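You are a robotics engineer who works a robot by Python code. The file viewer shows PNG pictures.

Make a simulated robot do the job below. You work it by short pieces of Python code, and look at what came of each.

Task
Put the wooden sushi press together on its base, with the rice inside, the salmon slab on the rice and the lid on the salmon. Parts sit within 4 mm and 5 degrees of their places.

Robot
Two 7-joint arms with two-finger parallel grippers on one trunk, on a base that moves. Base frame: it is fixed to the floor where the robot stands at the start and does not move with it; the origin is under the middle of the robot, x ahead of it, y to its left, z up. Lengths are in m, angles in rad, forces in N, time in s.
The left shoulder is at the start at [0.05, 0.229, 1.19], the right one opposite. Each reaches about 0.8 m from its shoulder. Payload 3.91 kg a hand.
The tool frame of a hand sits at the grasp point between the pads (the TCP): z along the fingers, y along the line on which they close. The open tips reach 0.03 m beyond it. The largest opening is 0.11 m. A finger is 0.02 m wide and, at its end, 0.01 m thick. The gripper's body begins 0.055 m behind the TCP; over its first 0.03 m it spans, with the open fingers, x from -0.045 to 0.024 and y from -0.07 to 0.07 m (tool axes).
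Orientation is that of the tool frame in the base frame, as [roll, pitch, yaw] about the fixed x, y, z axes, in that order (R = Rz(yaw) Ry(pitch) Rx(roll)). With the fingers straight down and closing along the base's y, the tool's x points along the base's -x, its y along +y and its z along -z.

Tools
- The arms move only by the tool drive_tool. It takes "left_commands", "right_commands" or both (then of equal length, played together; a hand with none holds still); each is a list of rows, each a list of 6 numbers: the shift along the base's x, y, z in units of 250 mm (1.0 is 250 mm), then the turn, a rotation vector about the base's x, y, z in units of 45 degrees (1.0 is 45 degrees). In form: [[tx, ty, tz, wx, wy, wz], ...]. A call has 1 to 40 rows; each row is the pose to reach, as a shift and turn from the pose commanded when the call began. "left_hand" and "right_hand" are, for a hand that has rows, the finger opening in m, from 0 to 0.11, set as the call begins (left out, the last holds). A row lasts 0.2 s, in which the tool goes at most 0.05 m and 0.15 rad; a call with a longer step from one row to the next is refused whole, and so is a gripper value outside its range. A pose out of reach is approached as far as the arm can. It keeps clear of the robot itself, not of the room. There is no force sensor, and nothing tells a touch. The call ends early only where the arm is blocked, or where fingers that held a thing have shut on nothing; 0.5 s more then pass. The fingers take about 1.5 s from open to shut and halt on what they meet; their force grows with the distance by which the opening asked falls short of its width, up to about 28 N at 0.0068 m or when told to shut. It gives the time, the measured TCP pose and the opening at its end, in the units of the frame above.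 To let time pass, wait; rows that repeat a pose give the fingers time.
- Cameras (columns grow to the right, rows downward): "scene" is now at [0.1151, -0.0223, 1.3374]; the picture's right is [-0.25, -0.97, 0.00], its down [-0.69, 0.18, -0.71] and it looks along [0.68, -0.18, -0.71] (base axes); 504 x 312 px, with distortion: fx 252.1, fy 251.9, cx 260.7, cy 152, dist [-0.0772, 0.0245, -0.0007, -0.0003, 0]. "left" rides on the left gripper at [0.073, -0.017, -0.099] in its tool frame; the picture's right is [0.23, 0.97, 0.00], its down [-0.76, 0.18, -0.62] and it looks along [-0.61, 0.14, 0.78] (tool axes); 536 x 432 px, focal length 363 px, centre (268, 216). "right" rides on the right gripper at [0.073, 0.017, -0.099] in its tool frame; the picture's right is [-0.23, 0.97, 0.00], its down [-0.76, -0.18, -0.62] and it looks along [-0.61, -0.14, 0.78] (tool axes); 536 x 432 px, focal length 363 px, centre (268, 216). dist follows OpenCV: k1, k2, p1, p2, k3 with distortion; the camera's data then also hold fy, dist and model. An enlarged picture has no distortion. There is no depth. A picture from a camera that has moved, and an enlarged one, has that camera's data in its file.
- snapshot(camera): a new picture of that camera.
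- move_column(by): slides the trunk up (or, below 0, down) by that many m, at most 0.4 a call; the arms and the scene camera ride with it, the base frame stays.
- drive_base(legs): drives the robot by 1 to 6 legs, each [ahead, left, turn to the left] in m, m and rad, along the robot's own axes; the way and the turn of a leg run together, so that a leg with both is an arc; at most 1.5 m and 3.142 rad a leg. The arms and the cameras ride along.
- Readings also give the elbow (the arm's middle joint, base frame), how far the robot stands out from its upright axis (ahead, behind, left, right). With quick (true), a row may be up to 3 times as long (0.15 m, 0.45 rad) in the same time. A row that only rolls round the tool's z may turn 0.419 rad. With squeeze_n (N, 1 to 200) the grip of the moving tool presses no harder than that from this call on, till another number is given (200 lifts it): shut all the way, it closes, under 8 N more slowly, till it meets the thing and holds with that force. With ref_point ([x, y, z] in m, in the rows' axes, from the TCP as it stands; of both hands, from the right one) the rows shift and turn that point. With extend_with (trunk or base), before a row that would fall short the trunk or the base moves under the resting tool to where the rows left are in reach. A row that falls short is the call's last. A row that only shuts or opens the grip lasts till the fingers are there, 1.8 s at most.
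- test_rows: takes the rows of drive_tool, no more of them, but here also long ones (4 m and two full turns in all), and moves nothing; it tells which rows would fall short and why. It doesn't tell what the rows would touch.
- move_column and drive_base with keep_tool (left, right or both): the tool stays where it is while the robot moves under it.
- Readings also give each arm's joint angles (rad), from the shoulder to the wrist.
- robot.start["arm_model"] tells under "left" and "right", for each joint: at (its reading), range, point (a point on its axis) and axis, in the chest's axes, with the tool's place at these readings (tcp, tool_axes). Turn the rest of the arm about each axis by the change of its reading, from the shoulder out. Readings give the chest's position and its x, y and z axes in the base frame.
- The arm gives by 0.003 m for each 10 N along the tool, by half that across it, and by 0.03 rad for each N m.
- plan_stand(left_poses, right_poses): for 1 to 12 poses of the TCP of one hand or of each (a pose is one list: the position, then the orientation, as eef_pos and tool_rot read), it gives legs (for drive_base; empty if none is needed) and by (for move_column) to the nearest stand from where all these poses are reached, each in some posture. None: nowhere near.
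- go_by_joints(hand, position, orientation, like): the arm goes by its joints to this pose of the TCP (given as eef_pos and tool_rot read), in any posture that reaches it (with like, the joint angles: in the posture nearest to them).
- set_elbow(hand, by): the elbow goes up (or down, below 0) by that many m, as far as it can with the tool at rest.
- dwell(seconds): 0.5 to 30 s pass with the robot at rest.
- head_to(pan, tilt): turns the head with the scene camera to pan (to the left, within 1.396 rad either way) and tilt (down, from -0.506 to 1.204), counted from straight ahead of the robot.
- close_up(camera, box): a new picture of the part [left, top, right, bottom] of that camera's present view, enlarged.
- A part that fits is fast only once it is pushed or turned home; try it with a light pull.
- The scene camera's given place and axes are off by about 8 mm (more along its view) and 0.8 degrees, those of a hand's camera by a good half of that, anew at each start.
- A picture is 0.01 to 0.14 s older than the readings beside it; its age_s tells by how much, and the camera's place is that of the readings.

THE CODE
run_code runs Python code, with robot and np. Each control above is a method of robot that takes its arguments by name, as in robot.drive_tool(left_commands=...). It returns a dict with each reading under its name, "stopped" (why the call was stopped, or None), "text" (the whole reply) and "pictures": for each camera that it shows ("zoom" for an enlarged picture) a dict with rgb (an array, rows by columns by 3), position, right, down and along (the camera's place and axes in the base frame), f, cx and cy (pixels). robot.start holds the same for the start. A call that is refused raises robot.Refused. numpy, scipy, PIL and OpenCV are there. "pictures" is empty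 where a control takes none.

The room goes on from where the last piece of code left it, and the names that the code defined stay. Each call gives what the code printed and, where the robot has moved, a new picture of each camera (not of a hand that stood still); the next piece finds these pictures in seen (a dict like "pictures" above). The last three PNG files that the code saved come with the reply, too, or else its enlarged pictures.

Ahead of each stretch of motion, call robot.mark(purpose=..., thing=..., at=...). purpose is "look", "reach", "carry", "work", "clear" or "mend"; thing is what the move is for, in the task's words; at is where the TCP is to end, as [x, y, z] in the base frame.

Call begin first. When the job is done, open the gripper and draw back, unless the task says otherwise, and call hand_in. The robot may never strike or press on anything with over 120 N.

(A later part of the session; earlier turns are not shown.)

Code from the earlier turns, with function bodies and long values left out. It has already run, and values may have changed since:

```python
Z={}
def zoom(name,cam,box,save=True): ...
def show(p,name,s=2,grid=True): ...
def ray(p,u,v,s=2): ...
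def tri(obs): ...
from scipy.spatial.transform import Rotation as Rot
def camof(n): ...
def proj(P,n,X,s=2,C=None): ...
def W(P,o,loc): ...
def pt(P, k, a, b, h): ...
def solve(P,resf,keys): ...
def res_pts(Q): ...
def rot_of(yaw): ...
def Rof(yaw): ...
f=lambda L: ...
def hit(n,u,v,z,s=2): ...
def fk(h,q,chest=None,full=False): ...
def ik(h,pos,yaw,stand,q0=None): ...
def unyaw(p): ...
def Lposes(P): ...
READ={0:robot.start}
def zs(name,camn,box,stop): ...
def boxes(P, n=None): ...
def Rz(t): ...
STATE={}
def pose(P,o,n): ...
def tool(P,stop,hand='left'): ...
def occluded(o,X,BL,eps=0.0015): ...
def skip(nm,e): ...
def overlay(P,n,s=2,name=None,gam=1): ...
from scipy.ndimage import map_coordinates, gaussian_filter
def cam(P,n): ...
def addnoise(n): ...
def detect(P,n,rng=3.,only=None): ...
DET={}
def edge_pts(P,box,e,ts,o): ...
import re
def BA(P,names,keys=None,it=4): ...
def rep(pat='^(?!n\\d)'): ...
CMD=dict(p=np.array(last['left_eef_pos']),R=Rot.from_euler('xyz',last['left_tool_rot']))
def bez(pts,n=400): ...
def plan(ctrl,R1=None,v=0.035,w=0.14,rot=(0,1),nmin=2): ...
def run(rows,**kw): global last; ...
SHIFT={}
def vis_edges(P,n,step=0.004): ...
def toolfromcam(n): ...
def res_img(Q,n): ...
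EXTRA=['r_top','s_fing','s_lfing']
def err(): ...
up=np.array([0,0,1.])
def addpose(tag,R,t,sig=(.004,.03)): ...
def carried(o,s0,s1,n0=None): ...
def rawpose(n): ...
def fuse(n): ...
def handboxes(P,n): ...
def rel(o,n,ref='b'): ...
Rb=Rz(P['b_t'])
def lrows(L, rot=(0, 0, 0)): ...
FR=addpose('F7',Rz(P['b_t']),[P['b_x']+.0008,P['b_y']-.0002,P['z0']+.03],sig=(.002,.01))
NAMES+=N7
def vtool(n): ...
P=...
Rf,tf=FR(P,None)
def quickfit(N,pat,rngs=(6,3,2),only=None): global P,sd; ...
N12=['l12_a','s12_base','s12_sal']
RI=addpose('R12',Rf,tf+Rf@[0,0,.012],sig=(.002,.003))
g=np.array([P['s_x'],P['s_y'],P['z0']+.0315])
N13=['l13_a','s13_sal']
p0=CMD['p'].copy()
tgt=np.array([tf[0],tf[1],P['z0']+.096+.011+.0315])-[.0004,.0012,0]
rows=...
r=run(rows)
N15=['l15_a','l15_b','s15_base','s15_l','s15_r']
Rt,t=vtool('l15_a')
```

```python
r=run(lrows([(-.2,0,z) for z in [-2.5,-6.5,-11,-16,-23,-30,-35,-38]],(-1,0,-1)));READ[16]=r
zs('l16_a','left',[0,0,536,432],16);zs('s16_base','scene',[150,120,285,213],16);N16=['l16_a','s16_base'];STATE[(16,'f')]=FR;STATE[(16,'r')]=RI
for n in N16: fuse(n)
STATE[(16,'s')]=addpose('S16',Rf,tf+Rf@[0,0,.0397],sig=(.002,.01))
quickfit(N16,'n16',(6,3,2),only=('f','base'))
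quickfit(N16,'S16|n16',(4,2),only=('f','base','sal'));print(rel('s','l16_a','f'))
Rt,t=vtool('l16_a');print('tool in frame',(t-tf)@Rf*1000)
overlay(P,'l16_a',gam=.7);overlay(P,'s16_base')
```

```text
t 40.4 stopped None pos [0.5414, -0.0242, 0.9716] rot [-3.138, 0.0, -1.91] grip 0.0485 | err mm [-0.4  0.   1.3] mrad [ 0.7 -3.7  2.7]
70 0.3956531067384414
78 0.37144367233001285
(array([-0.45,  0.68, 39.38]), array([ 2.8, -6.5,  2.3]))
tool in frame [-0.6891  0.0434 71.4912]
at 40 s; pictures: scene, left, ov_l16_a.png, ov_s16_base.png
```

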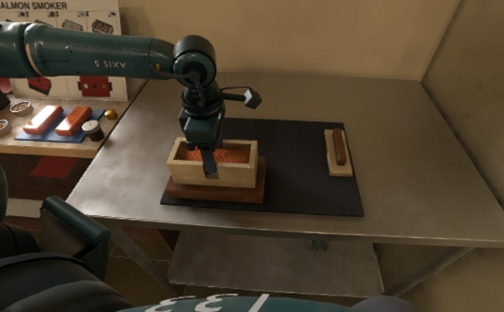

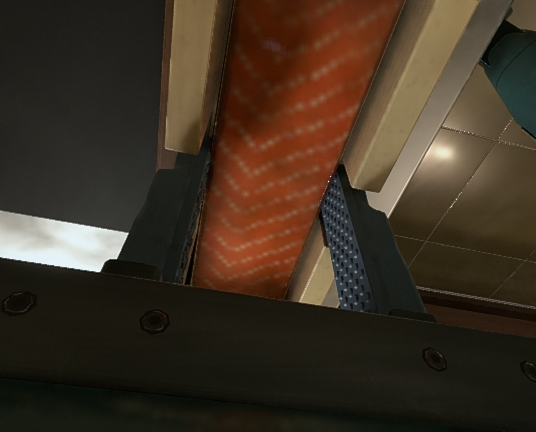

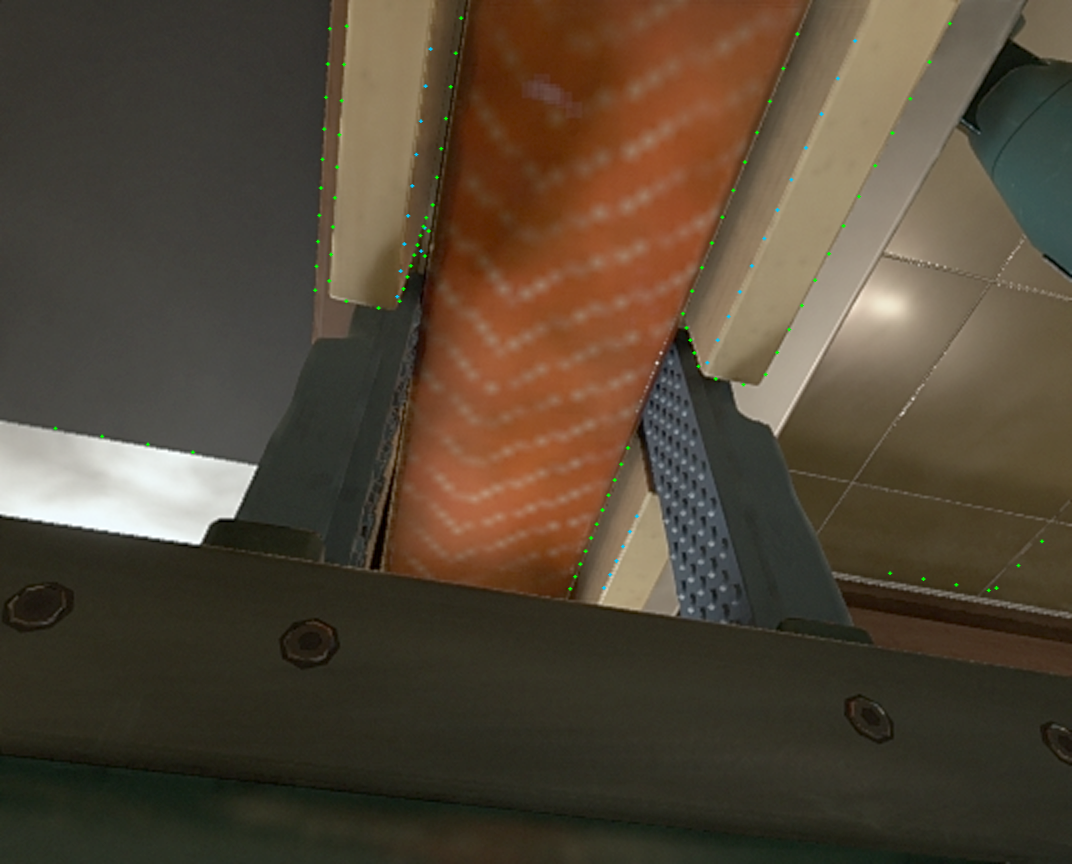

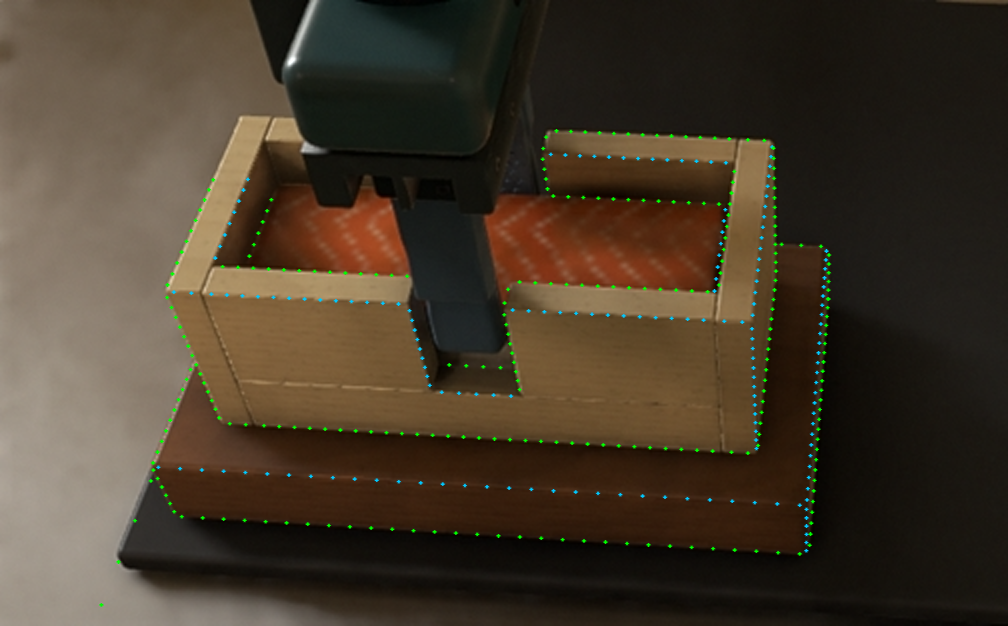

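```python
robot.mark(purpose='clear',thing='salmon slab',at=(CMD['p']+.06*up).tolist())
r=run([[0]*6],left_hand=0.062)
p0=CMD['p'].copy();tgt=np.array([P['l_x'],P['l_y'],P['z0']+.082])
rows=plan([p0+.04*up,p0+.07*up,p0+.09*up,p0+.09*up,tgt+.11*up,tgt+.05*up,tgt],Rof(P['l_t']),v=0.034,w=.145,rot=(.17,.97))
print(np.round(np.c_[(rows[:,:3]*250)@Rb,rows[:,5]*45]))
tr=robot.test_rows(left_commands=rows.tolist()+[(rows[-1]-[0,0,.036/.25,0,0,0]).tolist()])['text'];print(tr)
if 'every row' in tr:
    robot.mark(purpose='reach',thing='lid',at=[float(P['l_x']),float(P['l_y']),float(P['z0']+.046)])
    r=run(rows);READ[17]=r
    zs('l17_a','left',[0,0,536,432],17);zs('s17_base','scene',[150,120,285,213],17);zs('s17_lid','scene',[290,110,400,185],17)
    N17=['l17_a','s17_base','s17_lid'];STATE[(17,'f')]=FR;STATE[(17,'r')]=RI
    SA=addpose('S17',Rf,tf+Rf@[0,0,.0397],sig=(.002,.003));STATE[(17,'s')]=SA
    for n in N17: fuse(n)
    quickfit(N17,'S17|n17',(6,3,2),only=('f','base','sal','lid','han'));print(rel('s','l17_a','f'))
    Rt,t=vtool('l17_a');print('tool in lid axes',(t-[P['l_x'],P['l_y'],P['z0']])@Rz(P['l_t'])*1000,(Rot.from_matrix(Rt)*Rof(P['l_t']).inv()).as_rotvec()*1000,(t-CMD['p'])*1000)
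    overlay(P,'l17_a',gam=.7);overlay(P,'s17_base');overlay(P,'s17_lid')
```

```text
t 40.9 stopped None pos [0.5414, -0.0243, 0.9715] rot [-3.138, 0.0, -1.91] grip 0.0616 | err mm [-0.4 -0.1  1.2] mrad [ 0.7 -3.7  2.7]
[[   0.   -0.    5.   -0.]
 [   0.   -0.   17.   -0.]
 [   0.   -0.   35.   -0.]
 [   2.   -4.   58.   -0.]
 [  10.  -26.   74.   -5.]
 [  20.  -52.   79.  -13.]
 [  30.  -79.   80.  -21.]
 [  40. -106.   78.  -29.]
 [  50. -133.   75.  -38.]
 [  60. -160.   71.  -46.]
 [  70. -186.   65.  -54.]
 [  80. -213.   58.  -62.]
 [  90. -238.   47.  -70.]
 [  98. -261.   33.  -78.]
 [ 104. -276.   15.  -85.]
 [ 106. -281.   -2.  -90.]
 [ 106. -282.  -14.  -91.]
 [ 106. -282.  -19.  -91.]]
every row is in reach
t 44.9 stopped None pos [0.5491, -0.3252, 0.9505] rot [-3.138, -0.002, 2.783] grip 0.0616 | err mm [ 2.1  0.4 -1.3] mrad [-2.7  3.1  1. ]
116 0.30821155561418884
(array([-0.38,  0.37, 39.37]), array([ 0.2, -0. ,  0.1]))
tool in lid axes [ 0.5635  0.1496 81.1635] [-2.8385  3.3721  1.4481] [ 0.5801 -0.0583 -0.8365]
at 45 s; pictures: scene, left, ov_l17_a.png, ov_s17_base.png, ov_s17_lid.png
```

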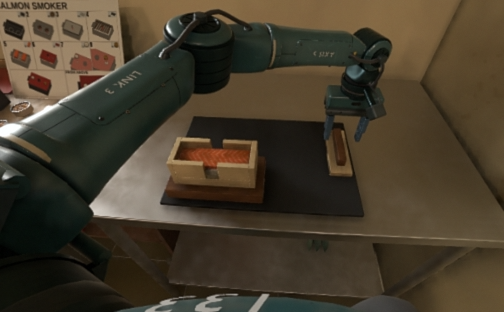

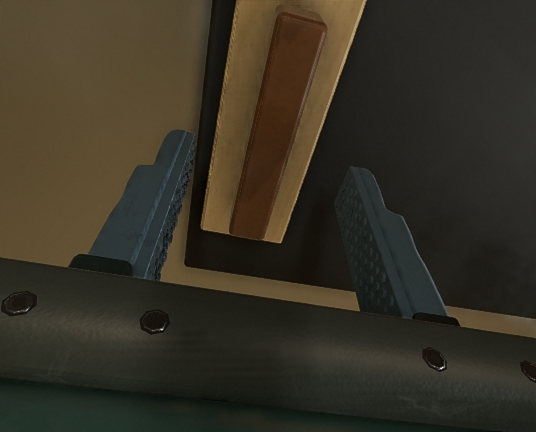

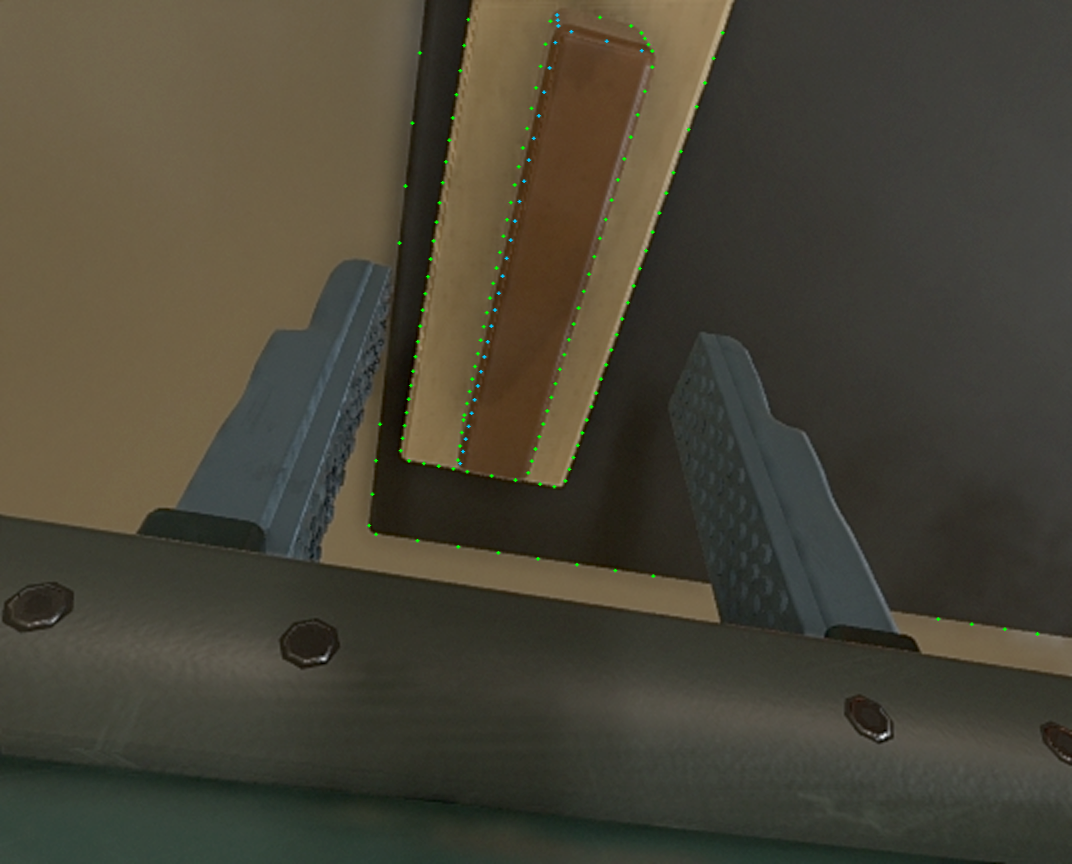

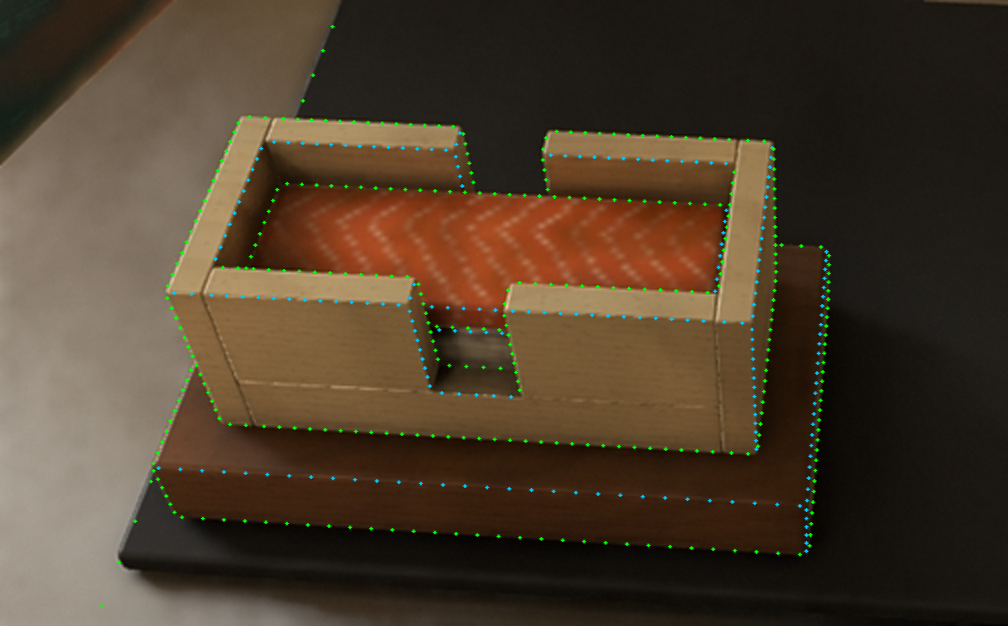

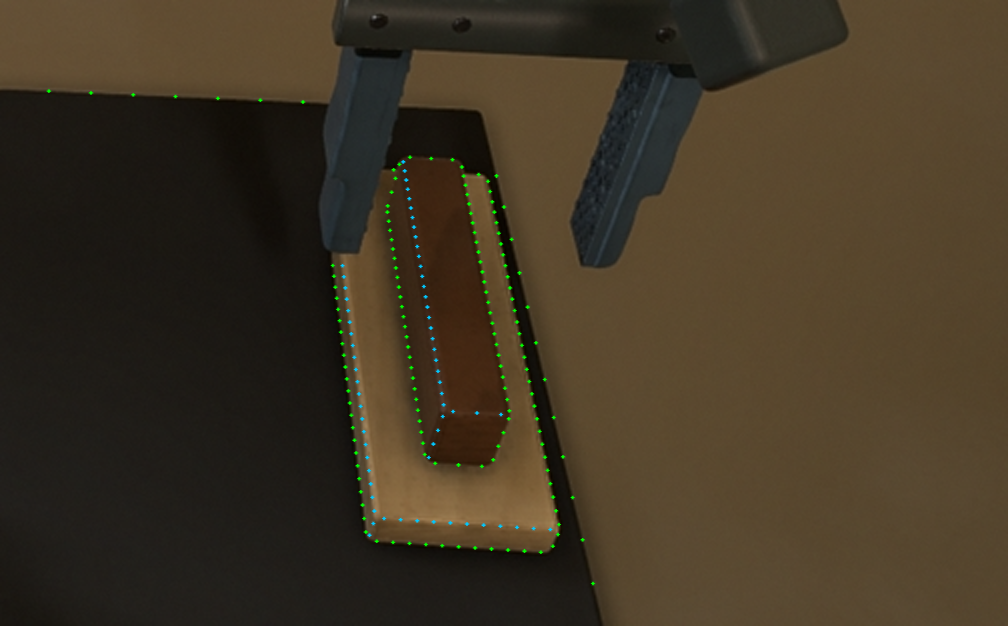

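```python
NAMES+=N17+N12+N16
P,sd,r=BA(P,NAMES+EXTRA,it=3);rep('^(z0|b_|l_|l[wlh]$|h|f[wlht]|m[wlh]$|F7)');print(rel('f','l17_a'))
Rf,tf=FR(P,None)
g=np.array([P['l_x'],P['l_y'],P['z0']+.0455])
r=run(plan([g-[.0006,0,0]],Rot.from_rotvec([.002,-.002,0])*Rof(P['l_t']-.001),v=0.014),left_hand=0.036)
r=run([[0]*6],left_hand=0.008,squeeze_n=20);READ[18]=r
zs('l18_a','left',[0,0,536,432],18);zs('s18_lid','scene',[290,110,400,185],18);N18=['l18_a','s18_lid']
for o,fn in (('f',FR),('r',RI),('s',SA)):
    for st in range(18,30): STATE[(st,o)]=fn
for n in N18: fuse(n)
STATE[(18,'l')]=addpose('L18',*pose(P,'l',None),sig=(.001,.004))
quickfit(N18,'L18|n18',(6,3,2),only=('lid','han'))
Rt,t=vtool('l18_a');Rl,tl=pose(P,'l','l18_a');print('tool in lid axes',(t-tl)@Rl*1000,Rot.from_matrix(Rl.T@Rt@Rof(0).as_matrix().T).as_rotvec()*1000)
INH=(Rt.T@Rl,Rt.T@(tl-t))
overlay(P,'l18_a',gam=.7);overlay(P,'s18_lid')
```

```text
z0 0.8698±0.0006; b_x 0.5419±0.0002; b_y -0.0227±0.0002; b_t -0.3423±0.0010; fw 0.0757±0.0001; fl 0.1739±0.0001; fh 0.0658±0.0001; ft 0.0112±0.0001; mw 0.0498±0.0002; ml 0.1478±0.0002; mh 0.0110±0.0003; l_x 0.5472±0.0003; l_y -0.3256±0.0003; l_t -0.3591±0.0012; lw 0.0523±0.0002; ll 0.1505±0.0003; lh 0.0115±0.0002; hw 0.0193±0.0002; hl 0.1091±0.0004; hh 0.0241±0.0003; F7_0 0.5425±0.0003; F7_1 -0.0230±0.0002; F7_2 0.9003±0.0006; F7_3 -0.0015±0.0013; F7_4 0.0018±0.0016; F7_5 -0.3429±0.0014
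(array([ 0.63, -0.1 , 30.49]), array([-1.5,  1.8, -0.6]))
t 46.1 stopped None pos [0.5473, -0.324, 0.9156] rot [-3.139, -0.003, 2.787] grip 0.0434 | err mm [0.7 1.6 0.3] mrad [-3.4  5.7  5.5]
t 47.4 stopped None pos [0.5467, -0.3239, 0.9163] rot [-3.139, -0.003, 2.787] grip 0.0196 | err mm [0.1 1.7 1. ] mrad [-3.4  5.7  5.5]
34 0.3509166040534391
tool in lid axes [-0.4451  1.0257 45.1456] [-0.4464  5.4945  0.6433]
at 47 s; pictures: scene, left, ov_l18_a.png, ov_s18_lid.png
```

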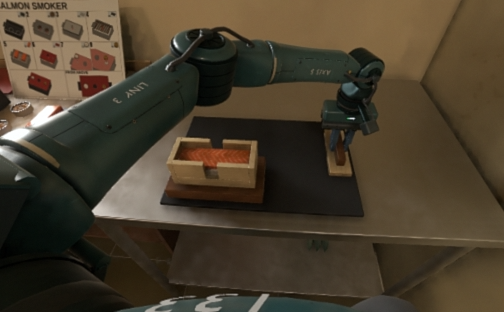

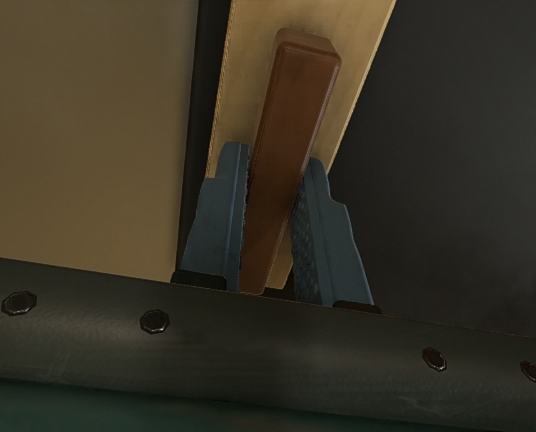

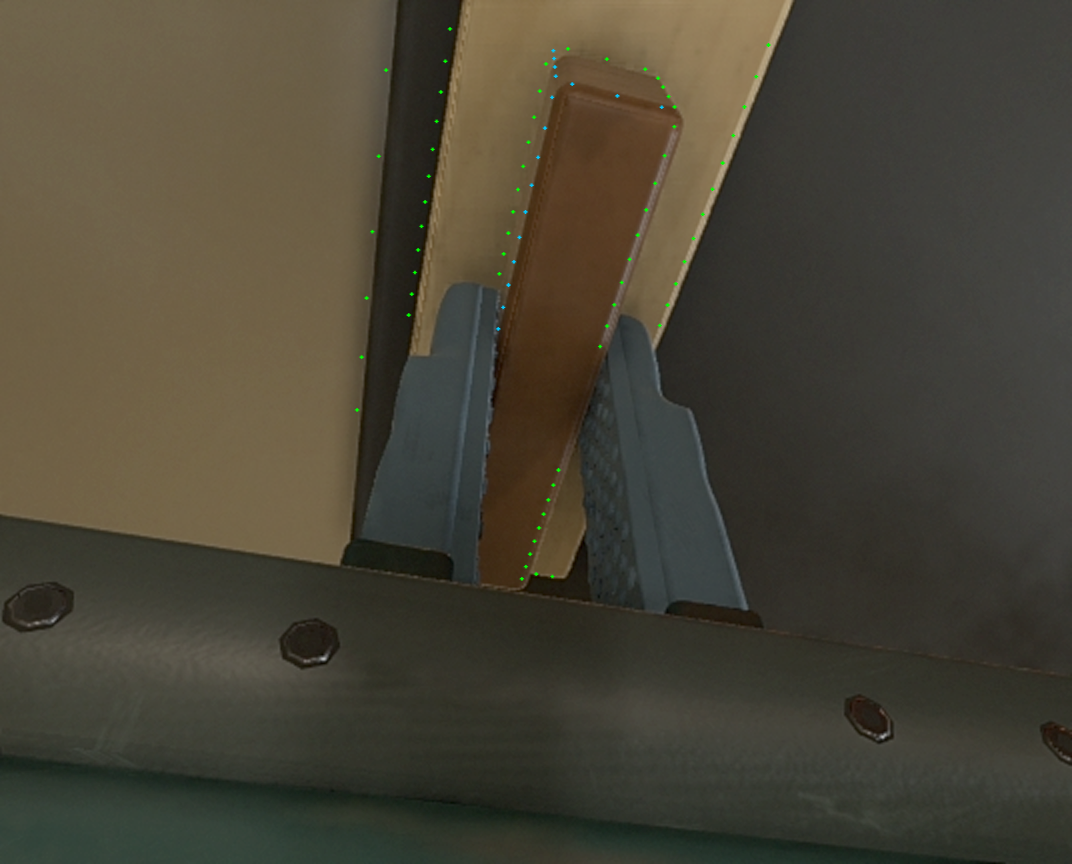

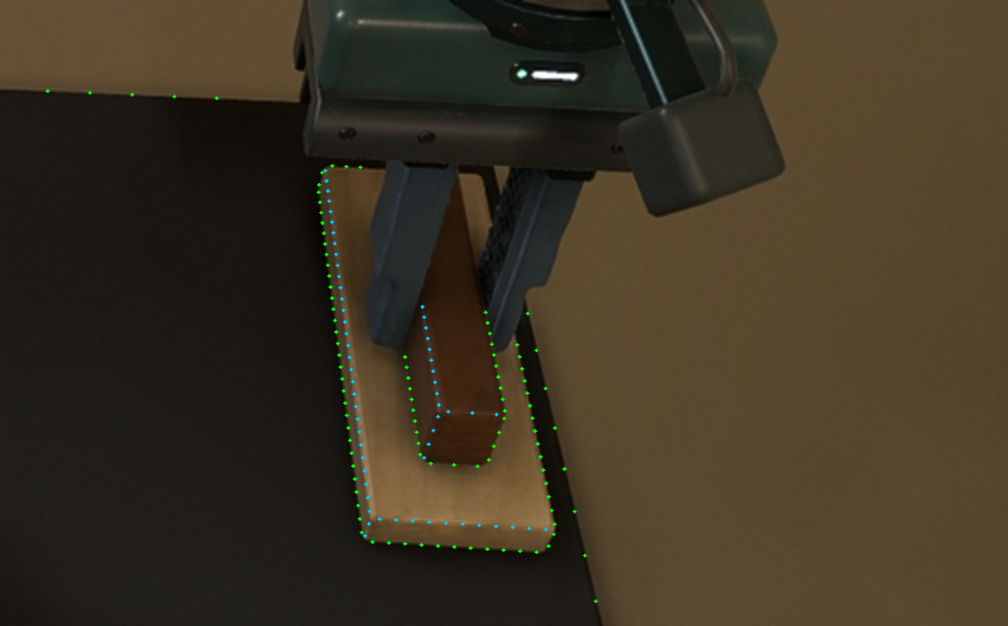

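```python
SHIFT['l18_a']=(4,0.5);DET['l18_a']=detect(P,'l18_a',2.5);SHIFT.clear()
P,sd,r=BA(P,N18,[k for k in P if re.match('L18|n18',k)],it=10)
quickfit(N18,'L18|n18',(2,2))
Rt,t=vtool('l18_a');Rl,tl=pose(P,'l','l18_a');print('tool in lid axes',(t-tl)@Rl*1000,Rot.from_matrix(Rl.T@Rt@Rof(0).as_matrix().T).as_rotvec()*1000)
INH=(Rt.T@Rl,Rt.T@(tl-t))
overlay(P,'l18_a',gam=.7)
Rgoal=Rz(P['F7_5']+np.pi/2)@INH[0].T
tgt=np.array([tf[0],tf[1],P['z0']+.096+.008])-Rgoal@INH[1]-[.0002,.0012,0]
p0=CMD['p'].copy()
rows=plan([p0+.06*up,p0+.13*up,p0+.17*up,tgt+.05*up,tgt+.03*up,tgt],Rot.from_rotvec([0,.002,-.002])*Rot.from_matrix(Rgoal),v=0.032,w=.14,rot=(.08,.85))
print(tgt);print(np.round(np.c_[(rows[:,:3]*250)@Rb,rows[:,5]*45]))
print(robot.test_rows(left_commands=rows.tolist())['text'])
```

```text
38 0.41331649812955085
tool in lid axes [-0.4344 -0.2466 45.1699] [-1.13    5.4186  0.1624]
[ 0.5423 -0.0247  1.019 ]
[[  -0.    0.    5.    0.]
 [  -0.    0.   16.    0.]
 [  -0.    0.   32.    0.]
 [  -1.    2.   54.    6.]
 [  -3.    7.   80.   14.]
 [  -8.   21.  104.   22.]
 [ -16.   42.  121.   30.]
 [ -25.   66.  132.   38.]
 [ -34.   92.  138.   46.]
 [ -44.  118.  142.   54.]
 [ -54.  144.  144.   62.]
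 [ -63.  170.  145.   70.]
 [ -73.  196.  144.   77.]
 [ -83.  222.  141.   85.]
 [ -92.  247.  136.   91.]
 [ -99.  266.  129.   91.]
 [-104.  279.  119.   91.]
 [-105.  282.  108.   91.]
 [-105.  282.  104.   91.]]
every row is in reach
at 47 s; pictures: scene, ov_l18_a.png
```

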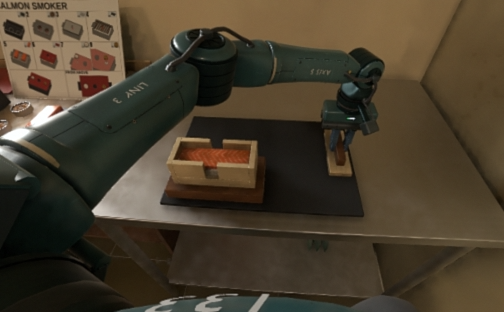

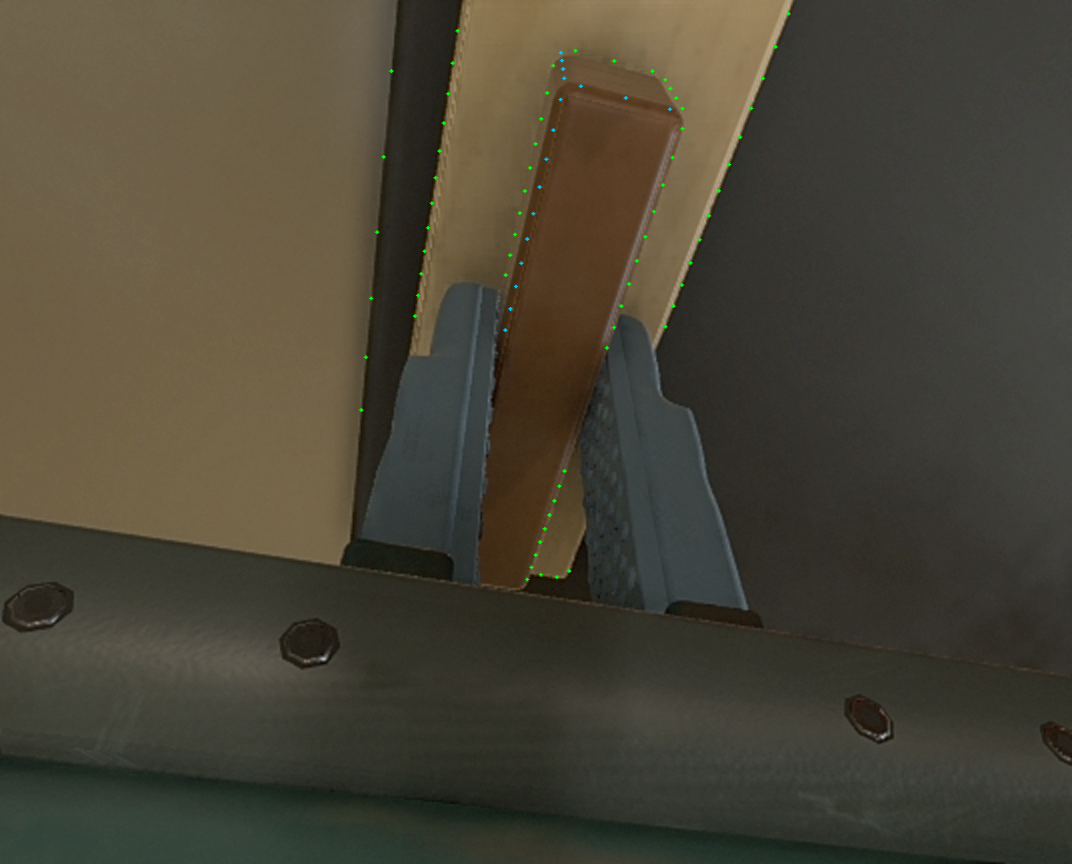

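```python
robot.mark(purpose='carry',thing='lid',at=[float(tf[0]),float(tf[1]),float(P['z0']+.081+.045)])
r=run(rows);READ[19]=r
zs('l19_a','left',[0,0,536,432],19);zs('l19_b','left',[160,0,420,210],19);zs('l19_c','left',[160,160,350,313],19);zs('s19_base','scene',[150,110,285,213],19);zs('s19_l','scene',[155,122,225,172],19);zs('s19_r','scene',[205,122,275,180],19)
N19=['l19_a','l19_b','l19_c','s19_base','s19_l','s19_r']
for n in N19: fuse(n)
Rt,t=tool(P,19);STATE[(19,'l')]=addpose('L19',Rt@INH[0],t+Rt@INH[1])
quickfit(N19,'n19',(6,3,2),only=('f','base','mat'))
Rt,t=vtool('l19_a');print('tool in frame',(t-tf)@Rf*1000)
STATE[(19,'l')]=addpose('L19',Rt@INH[0],t+Rt@INH[1],sig=(.001,.004))
def rell(n):
    Rl,tl=pose(P,'l',n);return np.round((tl-tf)@Rf*1000,2),np.round(Rot.from_matrix(Rf.T@Rl@Rz(-np.pi/2)).as_rotvec()*1000,1)
print(rell('l19_a'))
quickfit(N19,'L19|n19',(3,2,2),only=('f','base','lid','han'));print(rell('l19_a'))
overlay(P,'l19_a',gam=.8);overlay(P,'s19_l');overlay(P,'s19_r')
```

```text
t 51.7 stopped None pos [0.5428, -0.0252, 1.0199] rot [-3.14, -0.011, -1.916] grip 0.0195 | err mm [ 0.5 -0.5  0.9] mrad [-5.4 -0.5 -0.5]
130 0.3985261198340002
tool in frame [  0.1703  -1.6885 120.2087]
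(array([ 0.  , -1.49, 75.04]), array([-5.3, -1.7, -3.6]))
196 0.4367180840867817
(array([-0.22, -1.07, 74.77]), array([-2. , -1.7, -1.2]))
at 52 s; pictures: scene, left, ov_l19_a.png, ov_s19_l.png, ov_s19_r.png
```

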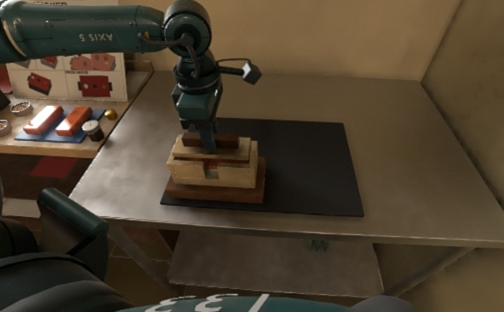

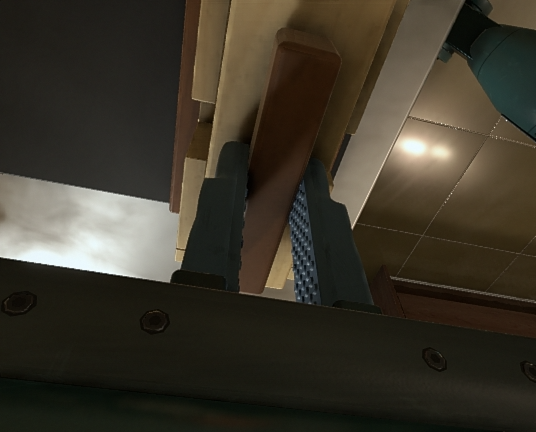

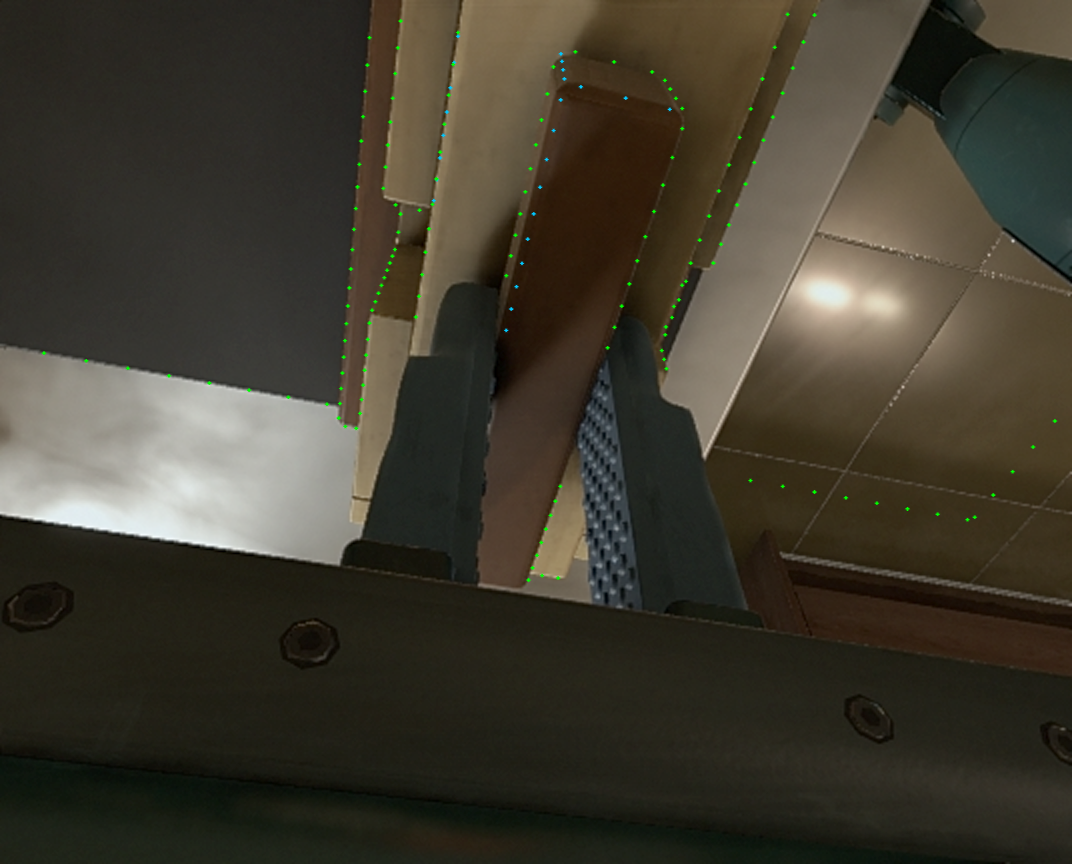

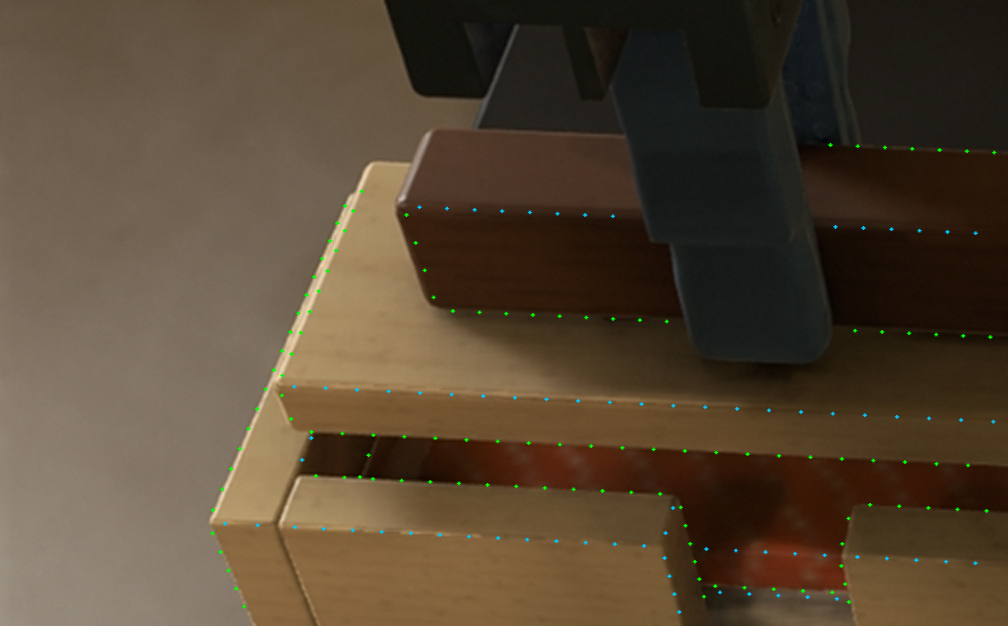

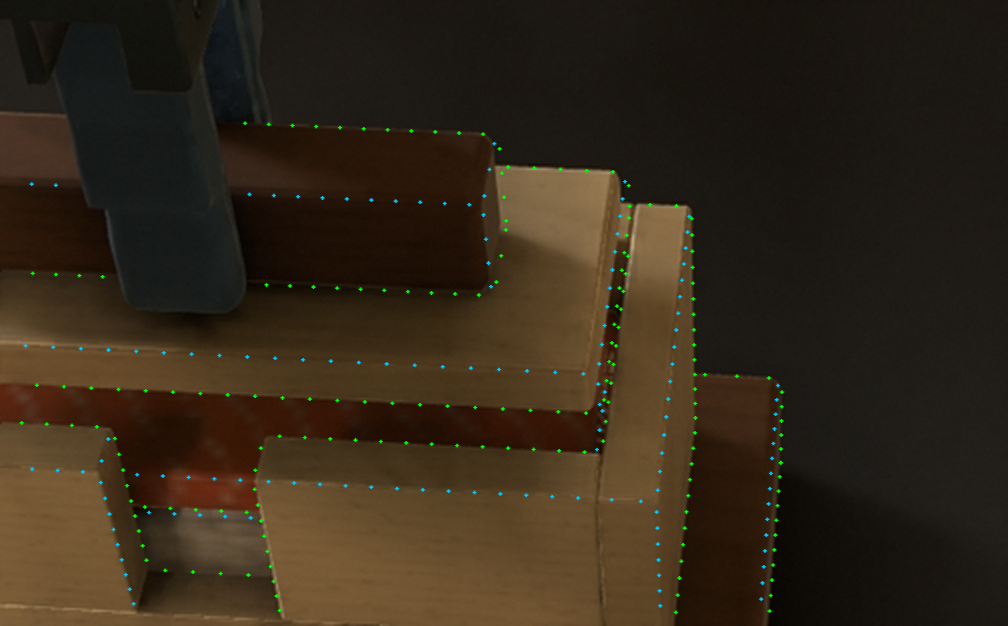

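```python
def prof(n,box,e,ts,rng=12):
    C=cam(P,n);B=boxes(P,n);X,kind,d=edge_pts(P,B[box],e,np.array(ts),C[0])
    offs=np.arange(-3,3.01,.25)
    G=Z[n]['rgb'].astype(float).mean(2);out=[]
    for o in offs:
        uv=proj(P,n,X+Rf[:,1]*o/1000,1,C);out.append(map_coordinates(G,[uv[:,1],uv[:,0]],order=1).mean())
    print(n,box,e,' '.join(f'{o:+.2f}:{v:.0f}' for o,v in zip(offs,out)))
prof('s19_r','lid',(1,-1,-1),np.linspace(-.3,.6,10))
prof('s19_r','fe-1',(0,1,1),np.linspace(-.4,.4,10))
prof('s19_r','fe-1',(0,-1,1),np.linspace(.3,.9,10))
Rl,tl=pose(P,'l','l19_a')
STATE[(19,'l')]=addpose('L19',Rl,tl+Rf@[0,.0008,0],sig=(.002,.004))
quickfit(N19,'L19|n19',(2,2,2),only=('f','base','lid','han'));print(rell('l19_a'))
Q,_,_=BA(P,NAMES+EXTRA+N19+N18,it=3);P=Q;Rf,tf=FR(P,None);print(rell('l19_a'));rep('^(l[wlh]$|h|f[wlht])')
overlay(P,'s19_l');overlay(P,'s19_r');overlay(P,'l19_b',gam=.7)
```

```text
s19_r lid (1, -1, -1) -3.00:68 -2.75:67 -2.50:67 -2.25:66 -2.00:66 -1.75:68 -1.50:69 -1.25:61 -1.00:48 -0.75:35 -0.50:29 -0.25:29 +0.00:28 +0.25:28 +0.50:29 +0.75:31 +1.00:31 +1.25:34 +1.50:46 +1.75:66 +2.00:78 +2.25:79 +2.50:77 +2.75:76 +3.00:76
s19_r fe-1 (0, 1, 1) -3.00:67 -2.75:66 -2.50:66 -2.25:65 -2.00:65 -1.75:64 -1.50:63 -1.25:63 -1.00:65 -0.75:64 -0.50:58 -0.25:45 +0.00:36 +0.25:30 +0.50:30 +0.75:32 +1.00:34 +1.25:35 +1.50:36 +1.75:35 +2.00:34 +2.25:39 +2.50:54 +2.75:69 +3.00:77
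s19_r fe-1 (0, -1, 1) -3.00:24 -2.75:25 -2.50:27 -2.25:31 -2.00:36 -1.75:42 -1.50:47 -1.25:52 -1.00:57 -0.75:61 -0.50:66 -0.25:68 +0.00:67 +0.25:66 +0.50:72 +0.75:86 +1.00:97 +1.25:100 +1.50:98 +1.75:97 +2.00:97 +2.25:97 +2.50:97 +2.75:97 +3.00:96
202 0.4007216708456106
(array([-0.17,  0.48, 74.74]), array([-2.1, -4.1, -0.9]))
(array([-0.17,  0.5 , 74.85]), array([-3.6, -3.3, -1.4]))
fw 0.0757±0.0000; fl 0.1739±0.0000; fh 0.0659±0.0000; ft 0.0112±0.0000; lw 0.0522±0.0000; ll 0.1505±0.0000; lh 0.0114±0.0000; hw 0.0194±0.0000; hl 0.1094±0.0000; hh 0.0240±0.0000
at 52 s; pictures: ov_s19_l.png, ov_s19_r.png, ov_l19_b.png
```

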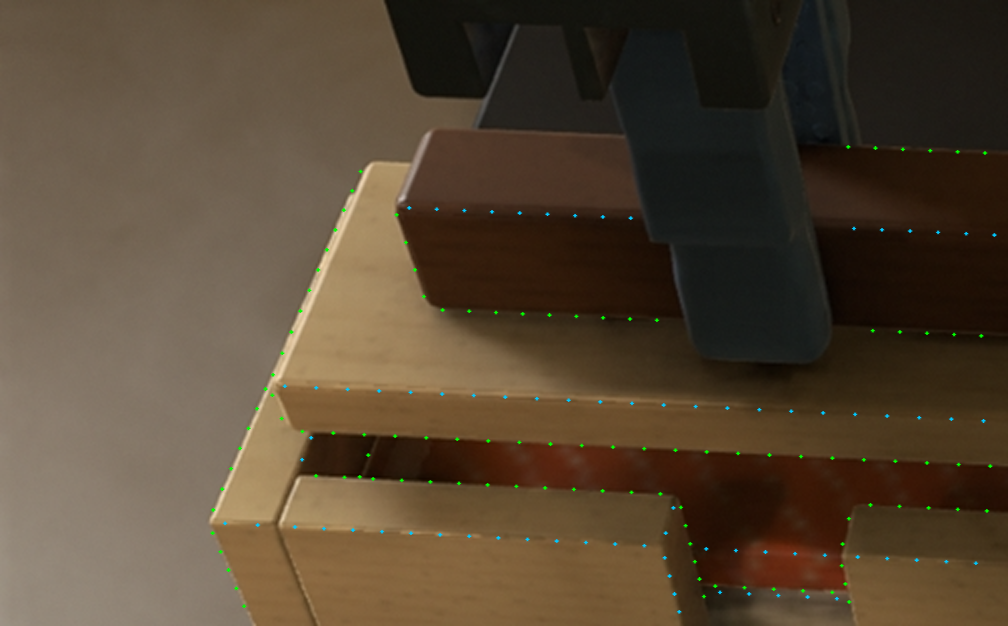

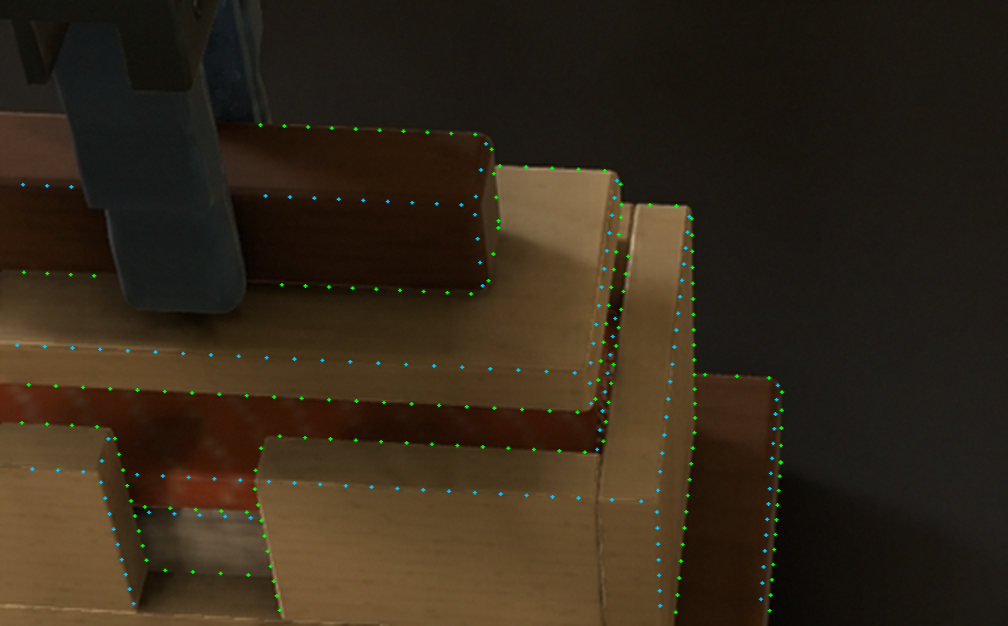

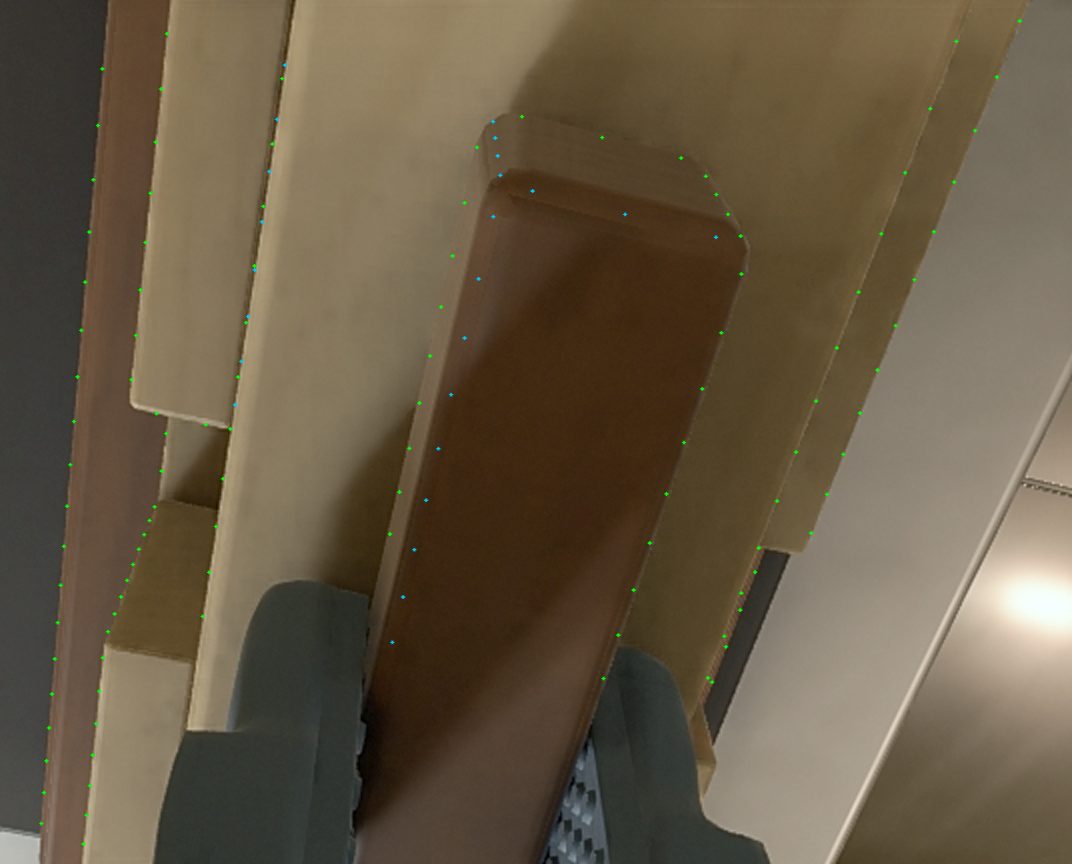

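```python
r=run(lrows([(0,0,z) for z in [-2.5,-5.5,-8.5,-11.5,-15,-19,-22.5,-25,-26.5]],(1,1,1)));READ[20]=r
zs('l20_a','left',[0,0,536,432],20);zs('s20_base','scene',[150,120,285,213],20);N20=['l20_a','s20_base']
for n in N20: fuse(n)
STATE[(20,'l')]=addpose('L20',Rf@Rz(np.pi/2),tf+Rf@[0,0,.050],sig=(.002,.01))
quickfit(N20,'n20',(6,3,2),only=('f','base','mat'))
quickfit(N20,'L20|n20',(4,2),only=('f','base','lid','han'));print(rell('l20_a'))
Rt,t=vtool('l20_a');print('tool in frame',(t-tf)@Rf*1000)
overlay(P,'l20_a',gam=.7);overlay(P,'s20_base')
```

```text
t 53.7 stopped None pos [0.5424, -0.0219, 0.9961] rot [3.142, -0.004, -1.915] grip 0.0195 | err mm [0.1 2.8 3.6] mrad [ 0.3 -2.4 -0.5]
76 0.4868626774108309
110 0.4877003545487616
(array([-0.49,  0.14, 50.38]), array([3.5, 0.3, 4.3]))
tool in frame [-0.3284 -1.0663 95.8885]
at 54 s; pictures: scene, left, ov_l20_a.png, ov_s20_base.png
```

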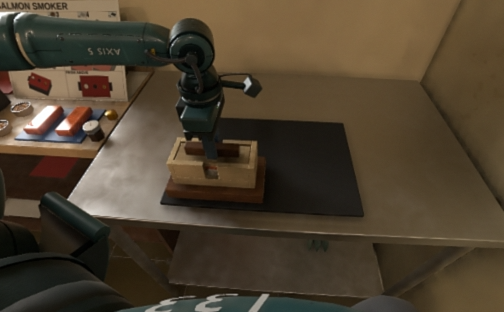

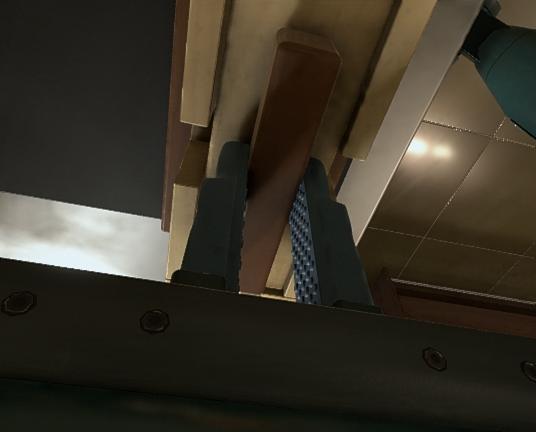

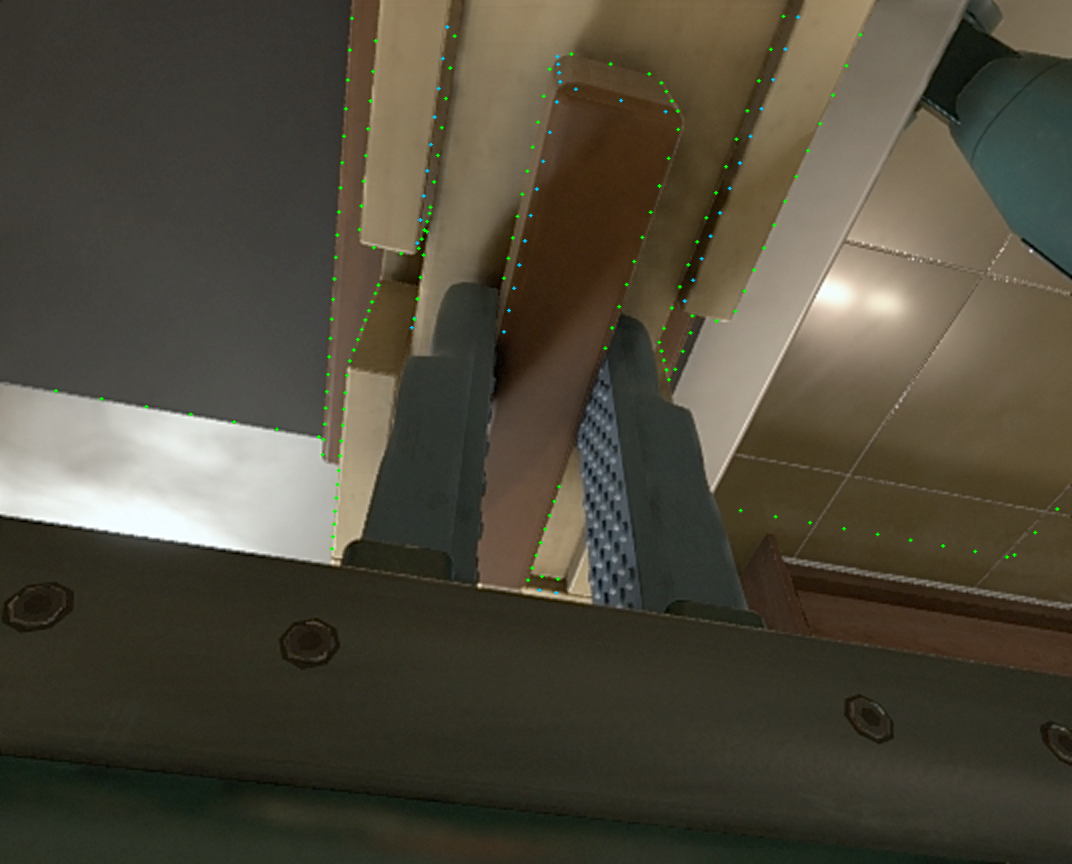

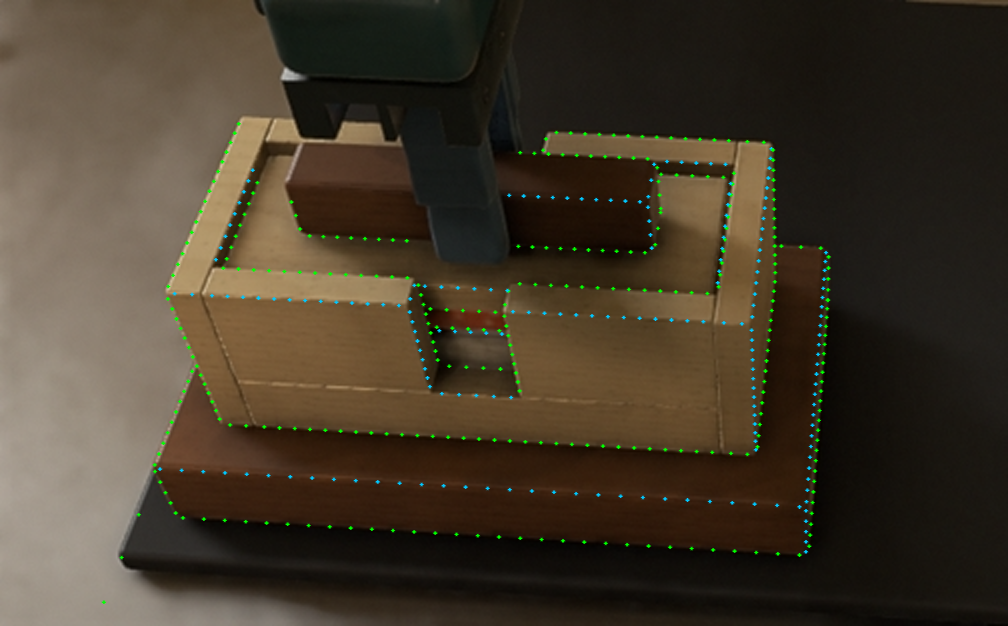

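```python
p0=CMD['p'].copy();tgt=p0+.17*up+Rb@[-.02,-.10,0]
robot.mark(purpose='clear',thing='lid',at=tgt.tolist())
r=run([[0]*6],left_hand=0.032)
r=run(plan([p0+.07*up,p0+.13*up,p0+.15*up,tgt],v=0.035),left_hand=0.07);READ[21]=r
zs('l21_a','left',[100,60,420,318],21);zs('s21_base','scene',[150,120,285,213],21);zs('s21_slot','scene',[170,138,254,190],21);N21=['l21_a','s21_base','s21_slot']
for n in N21: fuse(n)
STATE[(21,'l')]=addpose('L21',Rf@Rz(np.pi/2),tf+Rf@[0,0,.050],sig=(.003,.03))
STATE[(21,'f')]=addpose('F21',Rf,tf,sig=(.003,.03))
STATE[(21,'b')]=addpose('B21',*pose(P,'b',None),sig=(.003,.03))
quickfit(N21,'n21',(6,3),only=('f','base','mat'))
quickfit(N21,'[LFB]21|n21',(3,2))
for o in 'frsl': print(o,rel(o,'l21_a'))
print('base moved',(pose(P,'b','l21_a')[1]-pose(P,'b',None)[1])*1000)
for n in N21: show(Z[n],n)
```

```text
t 54.3 stopped None pos [0.542, -0.0238, 0.9928] rot [3.142, -0.003, -1.915] grip 0.0323 | err mm [-0.3  0.9  0.3] mrad [ 1.2 -2.7 -0.5]
t 56.6 stopped None pos [0.4874, -0.1126, 1.1636] rot [3.142, -0.003, -1.915] grip 0.0704 | err mm [-2.5 -0.5  1.1] mrad [ 1.2 -2.7 -0.5]
120 0.5470543943005604
194 0.4139622011494608
f (array([ 0.46,  0.28, 30.61]), array([ 4.1,  8.9, -1. ]))
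r (array([ 0.32,  0.04, 42.5 ]), array([ 1.9, 11.7,  0.3]))
s (array([ 0.75,  0.41, 70.28]), array([ 2.1, 11.7,  0.5]))
l (array([ 0.03, -0.2 , 82.25]), array([  15.5,   -2.7, 1570.5]))
base moved [ 0.114  -0.3703 -0.5146]
at 57 s; pictures: scene, left, l21_a.png, s21_base.png, s21_slot.png
```

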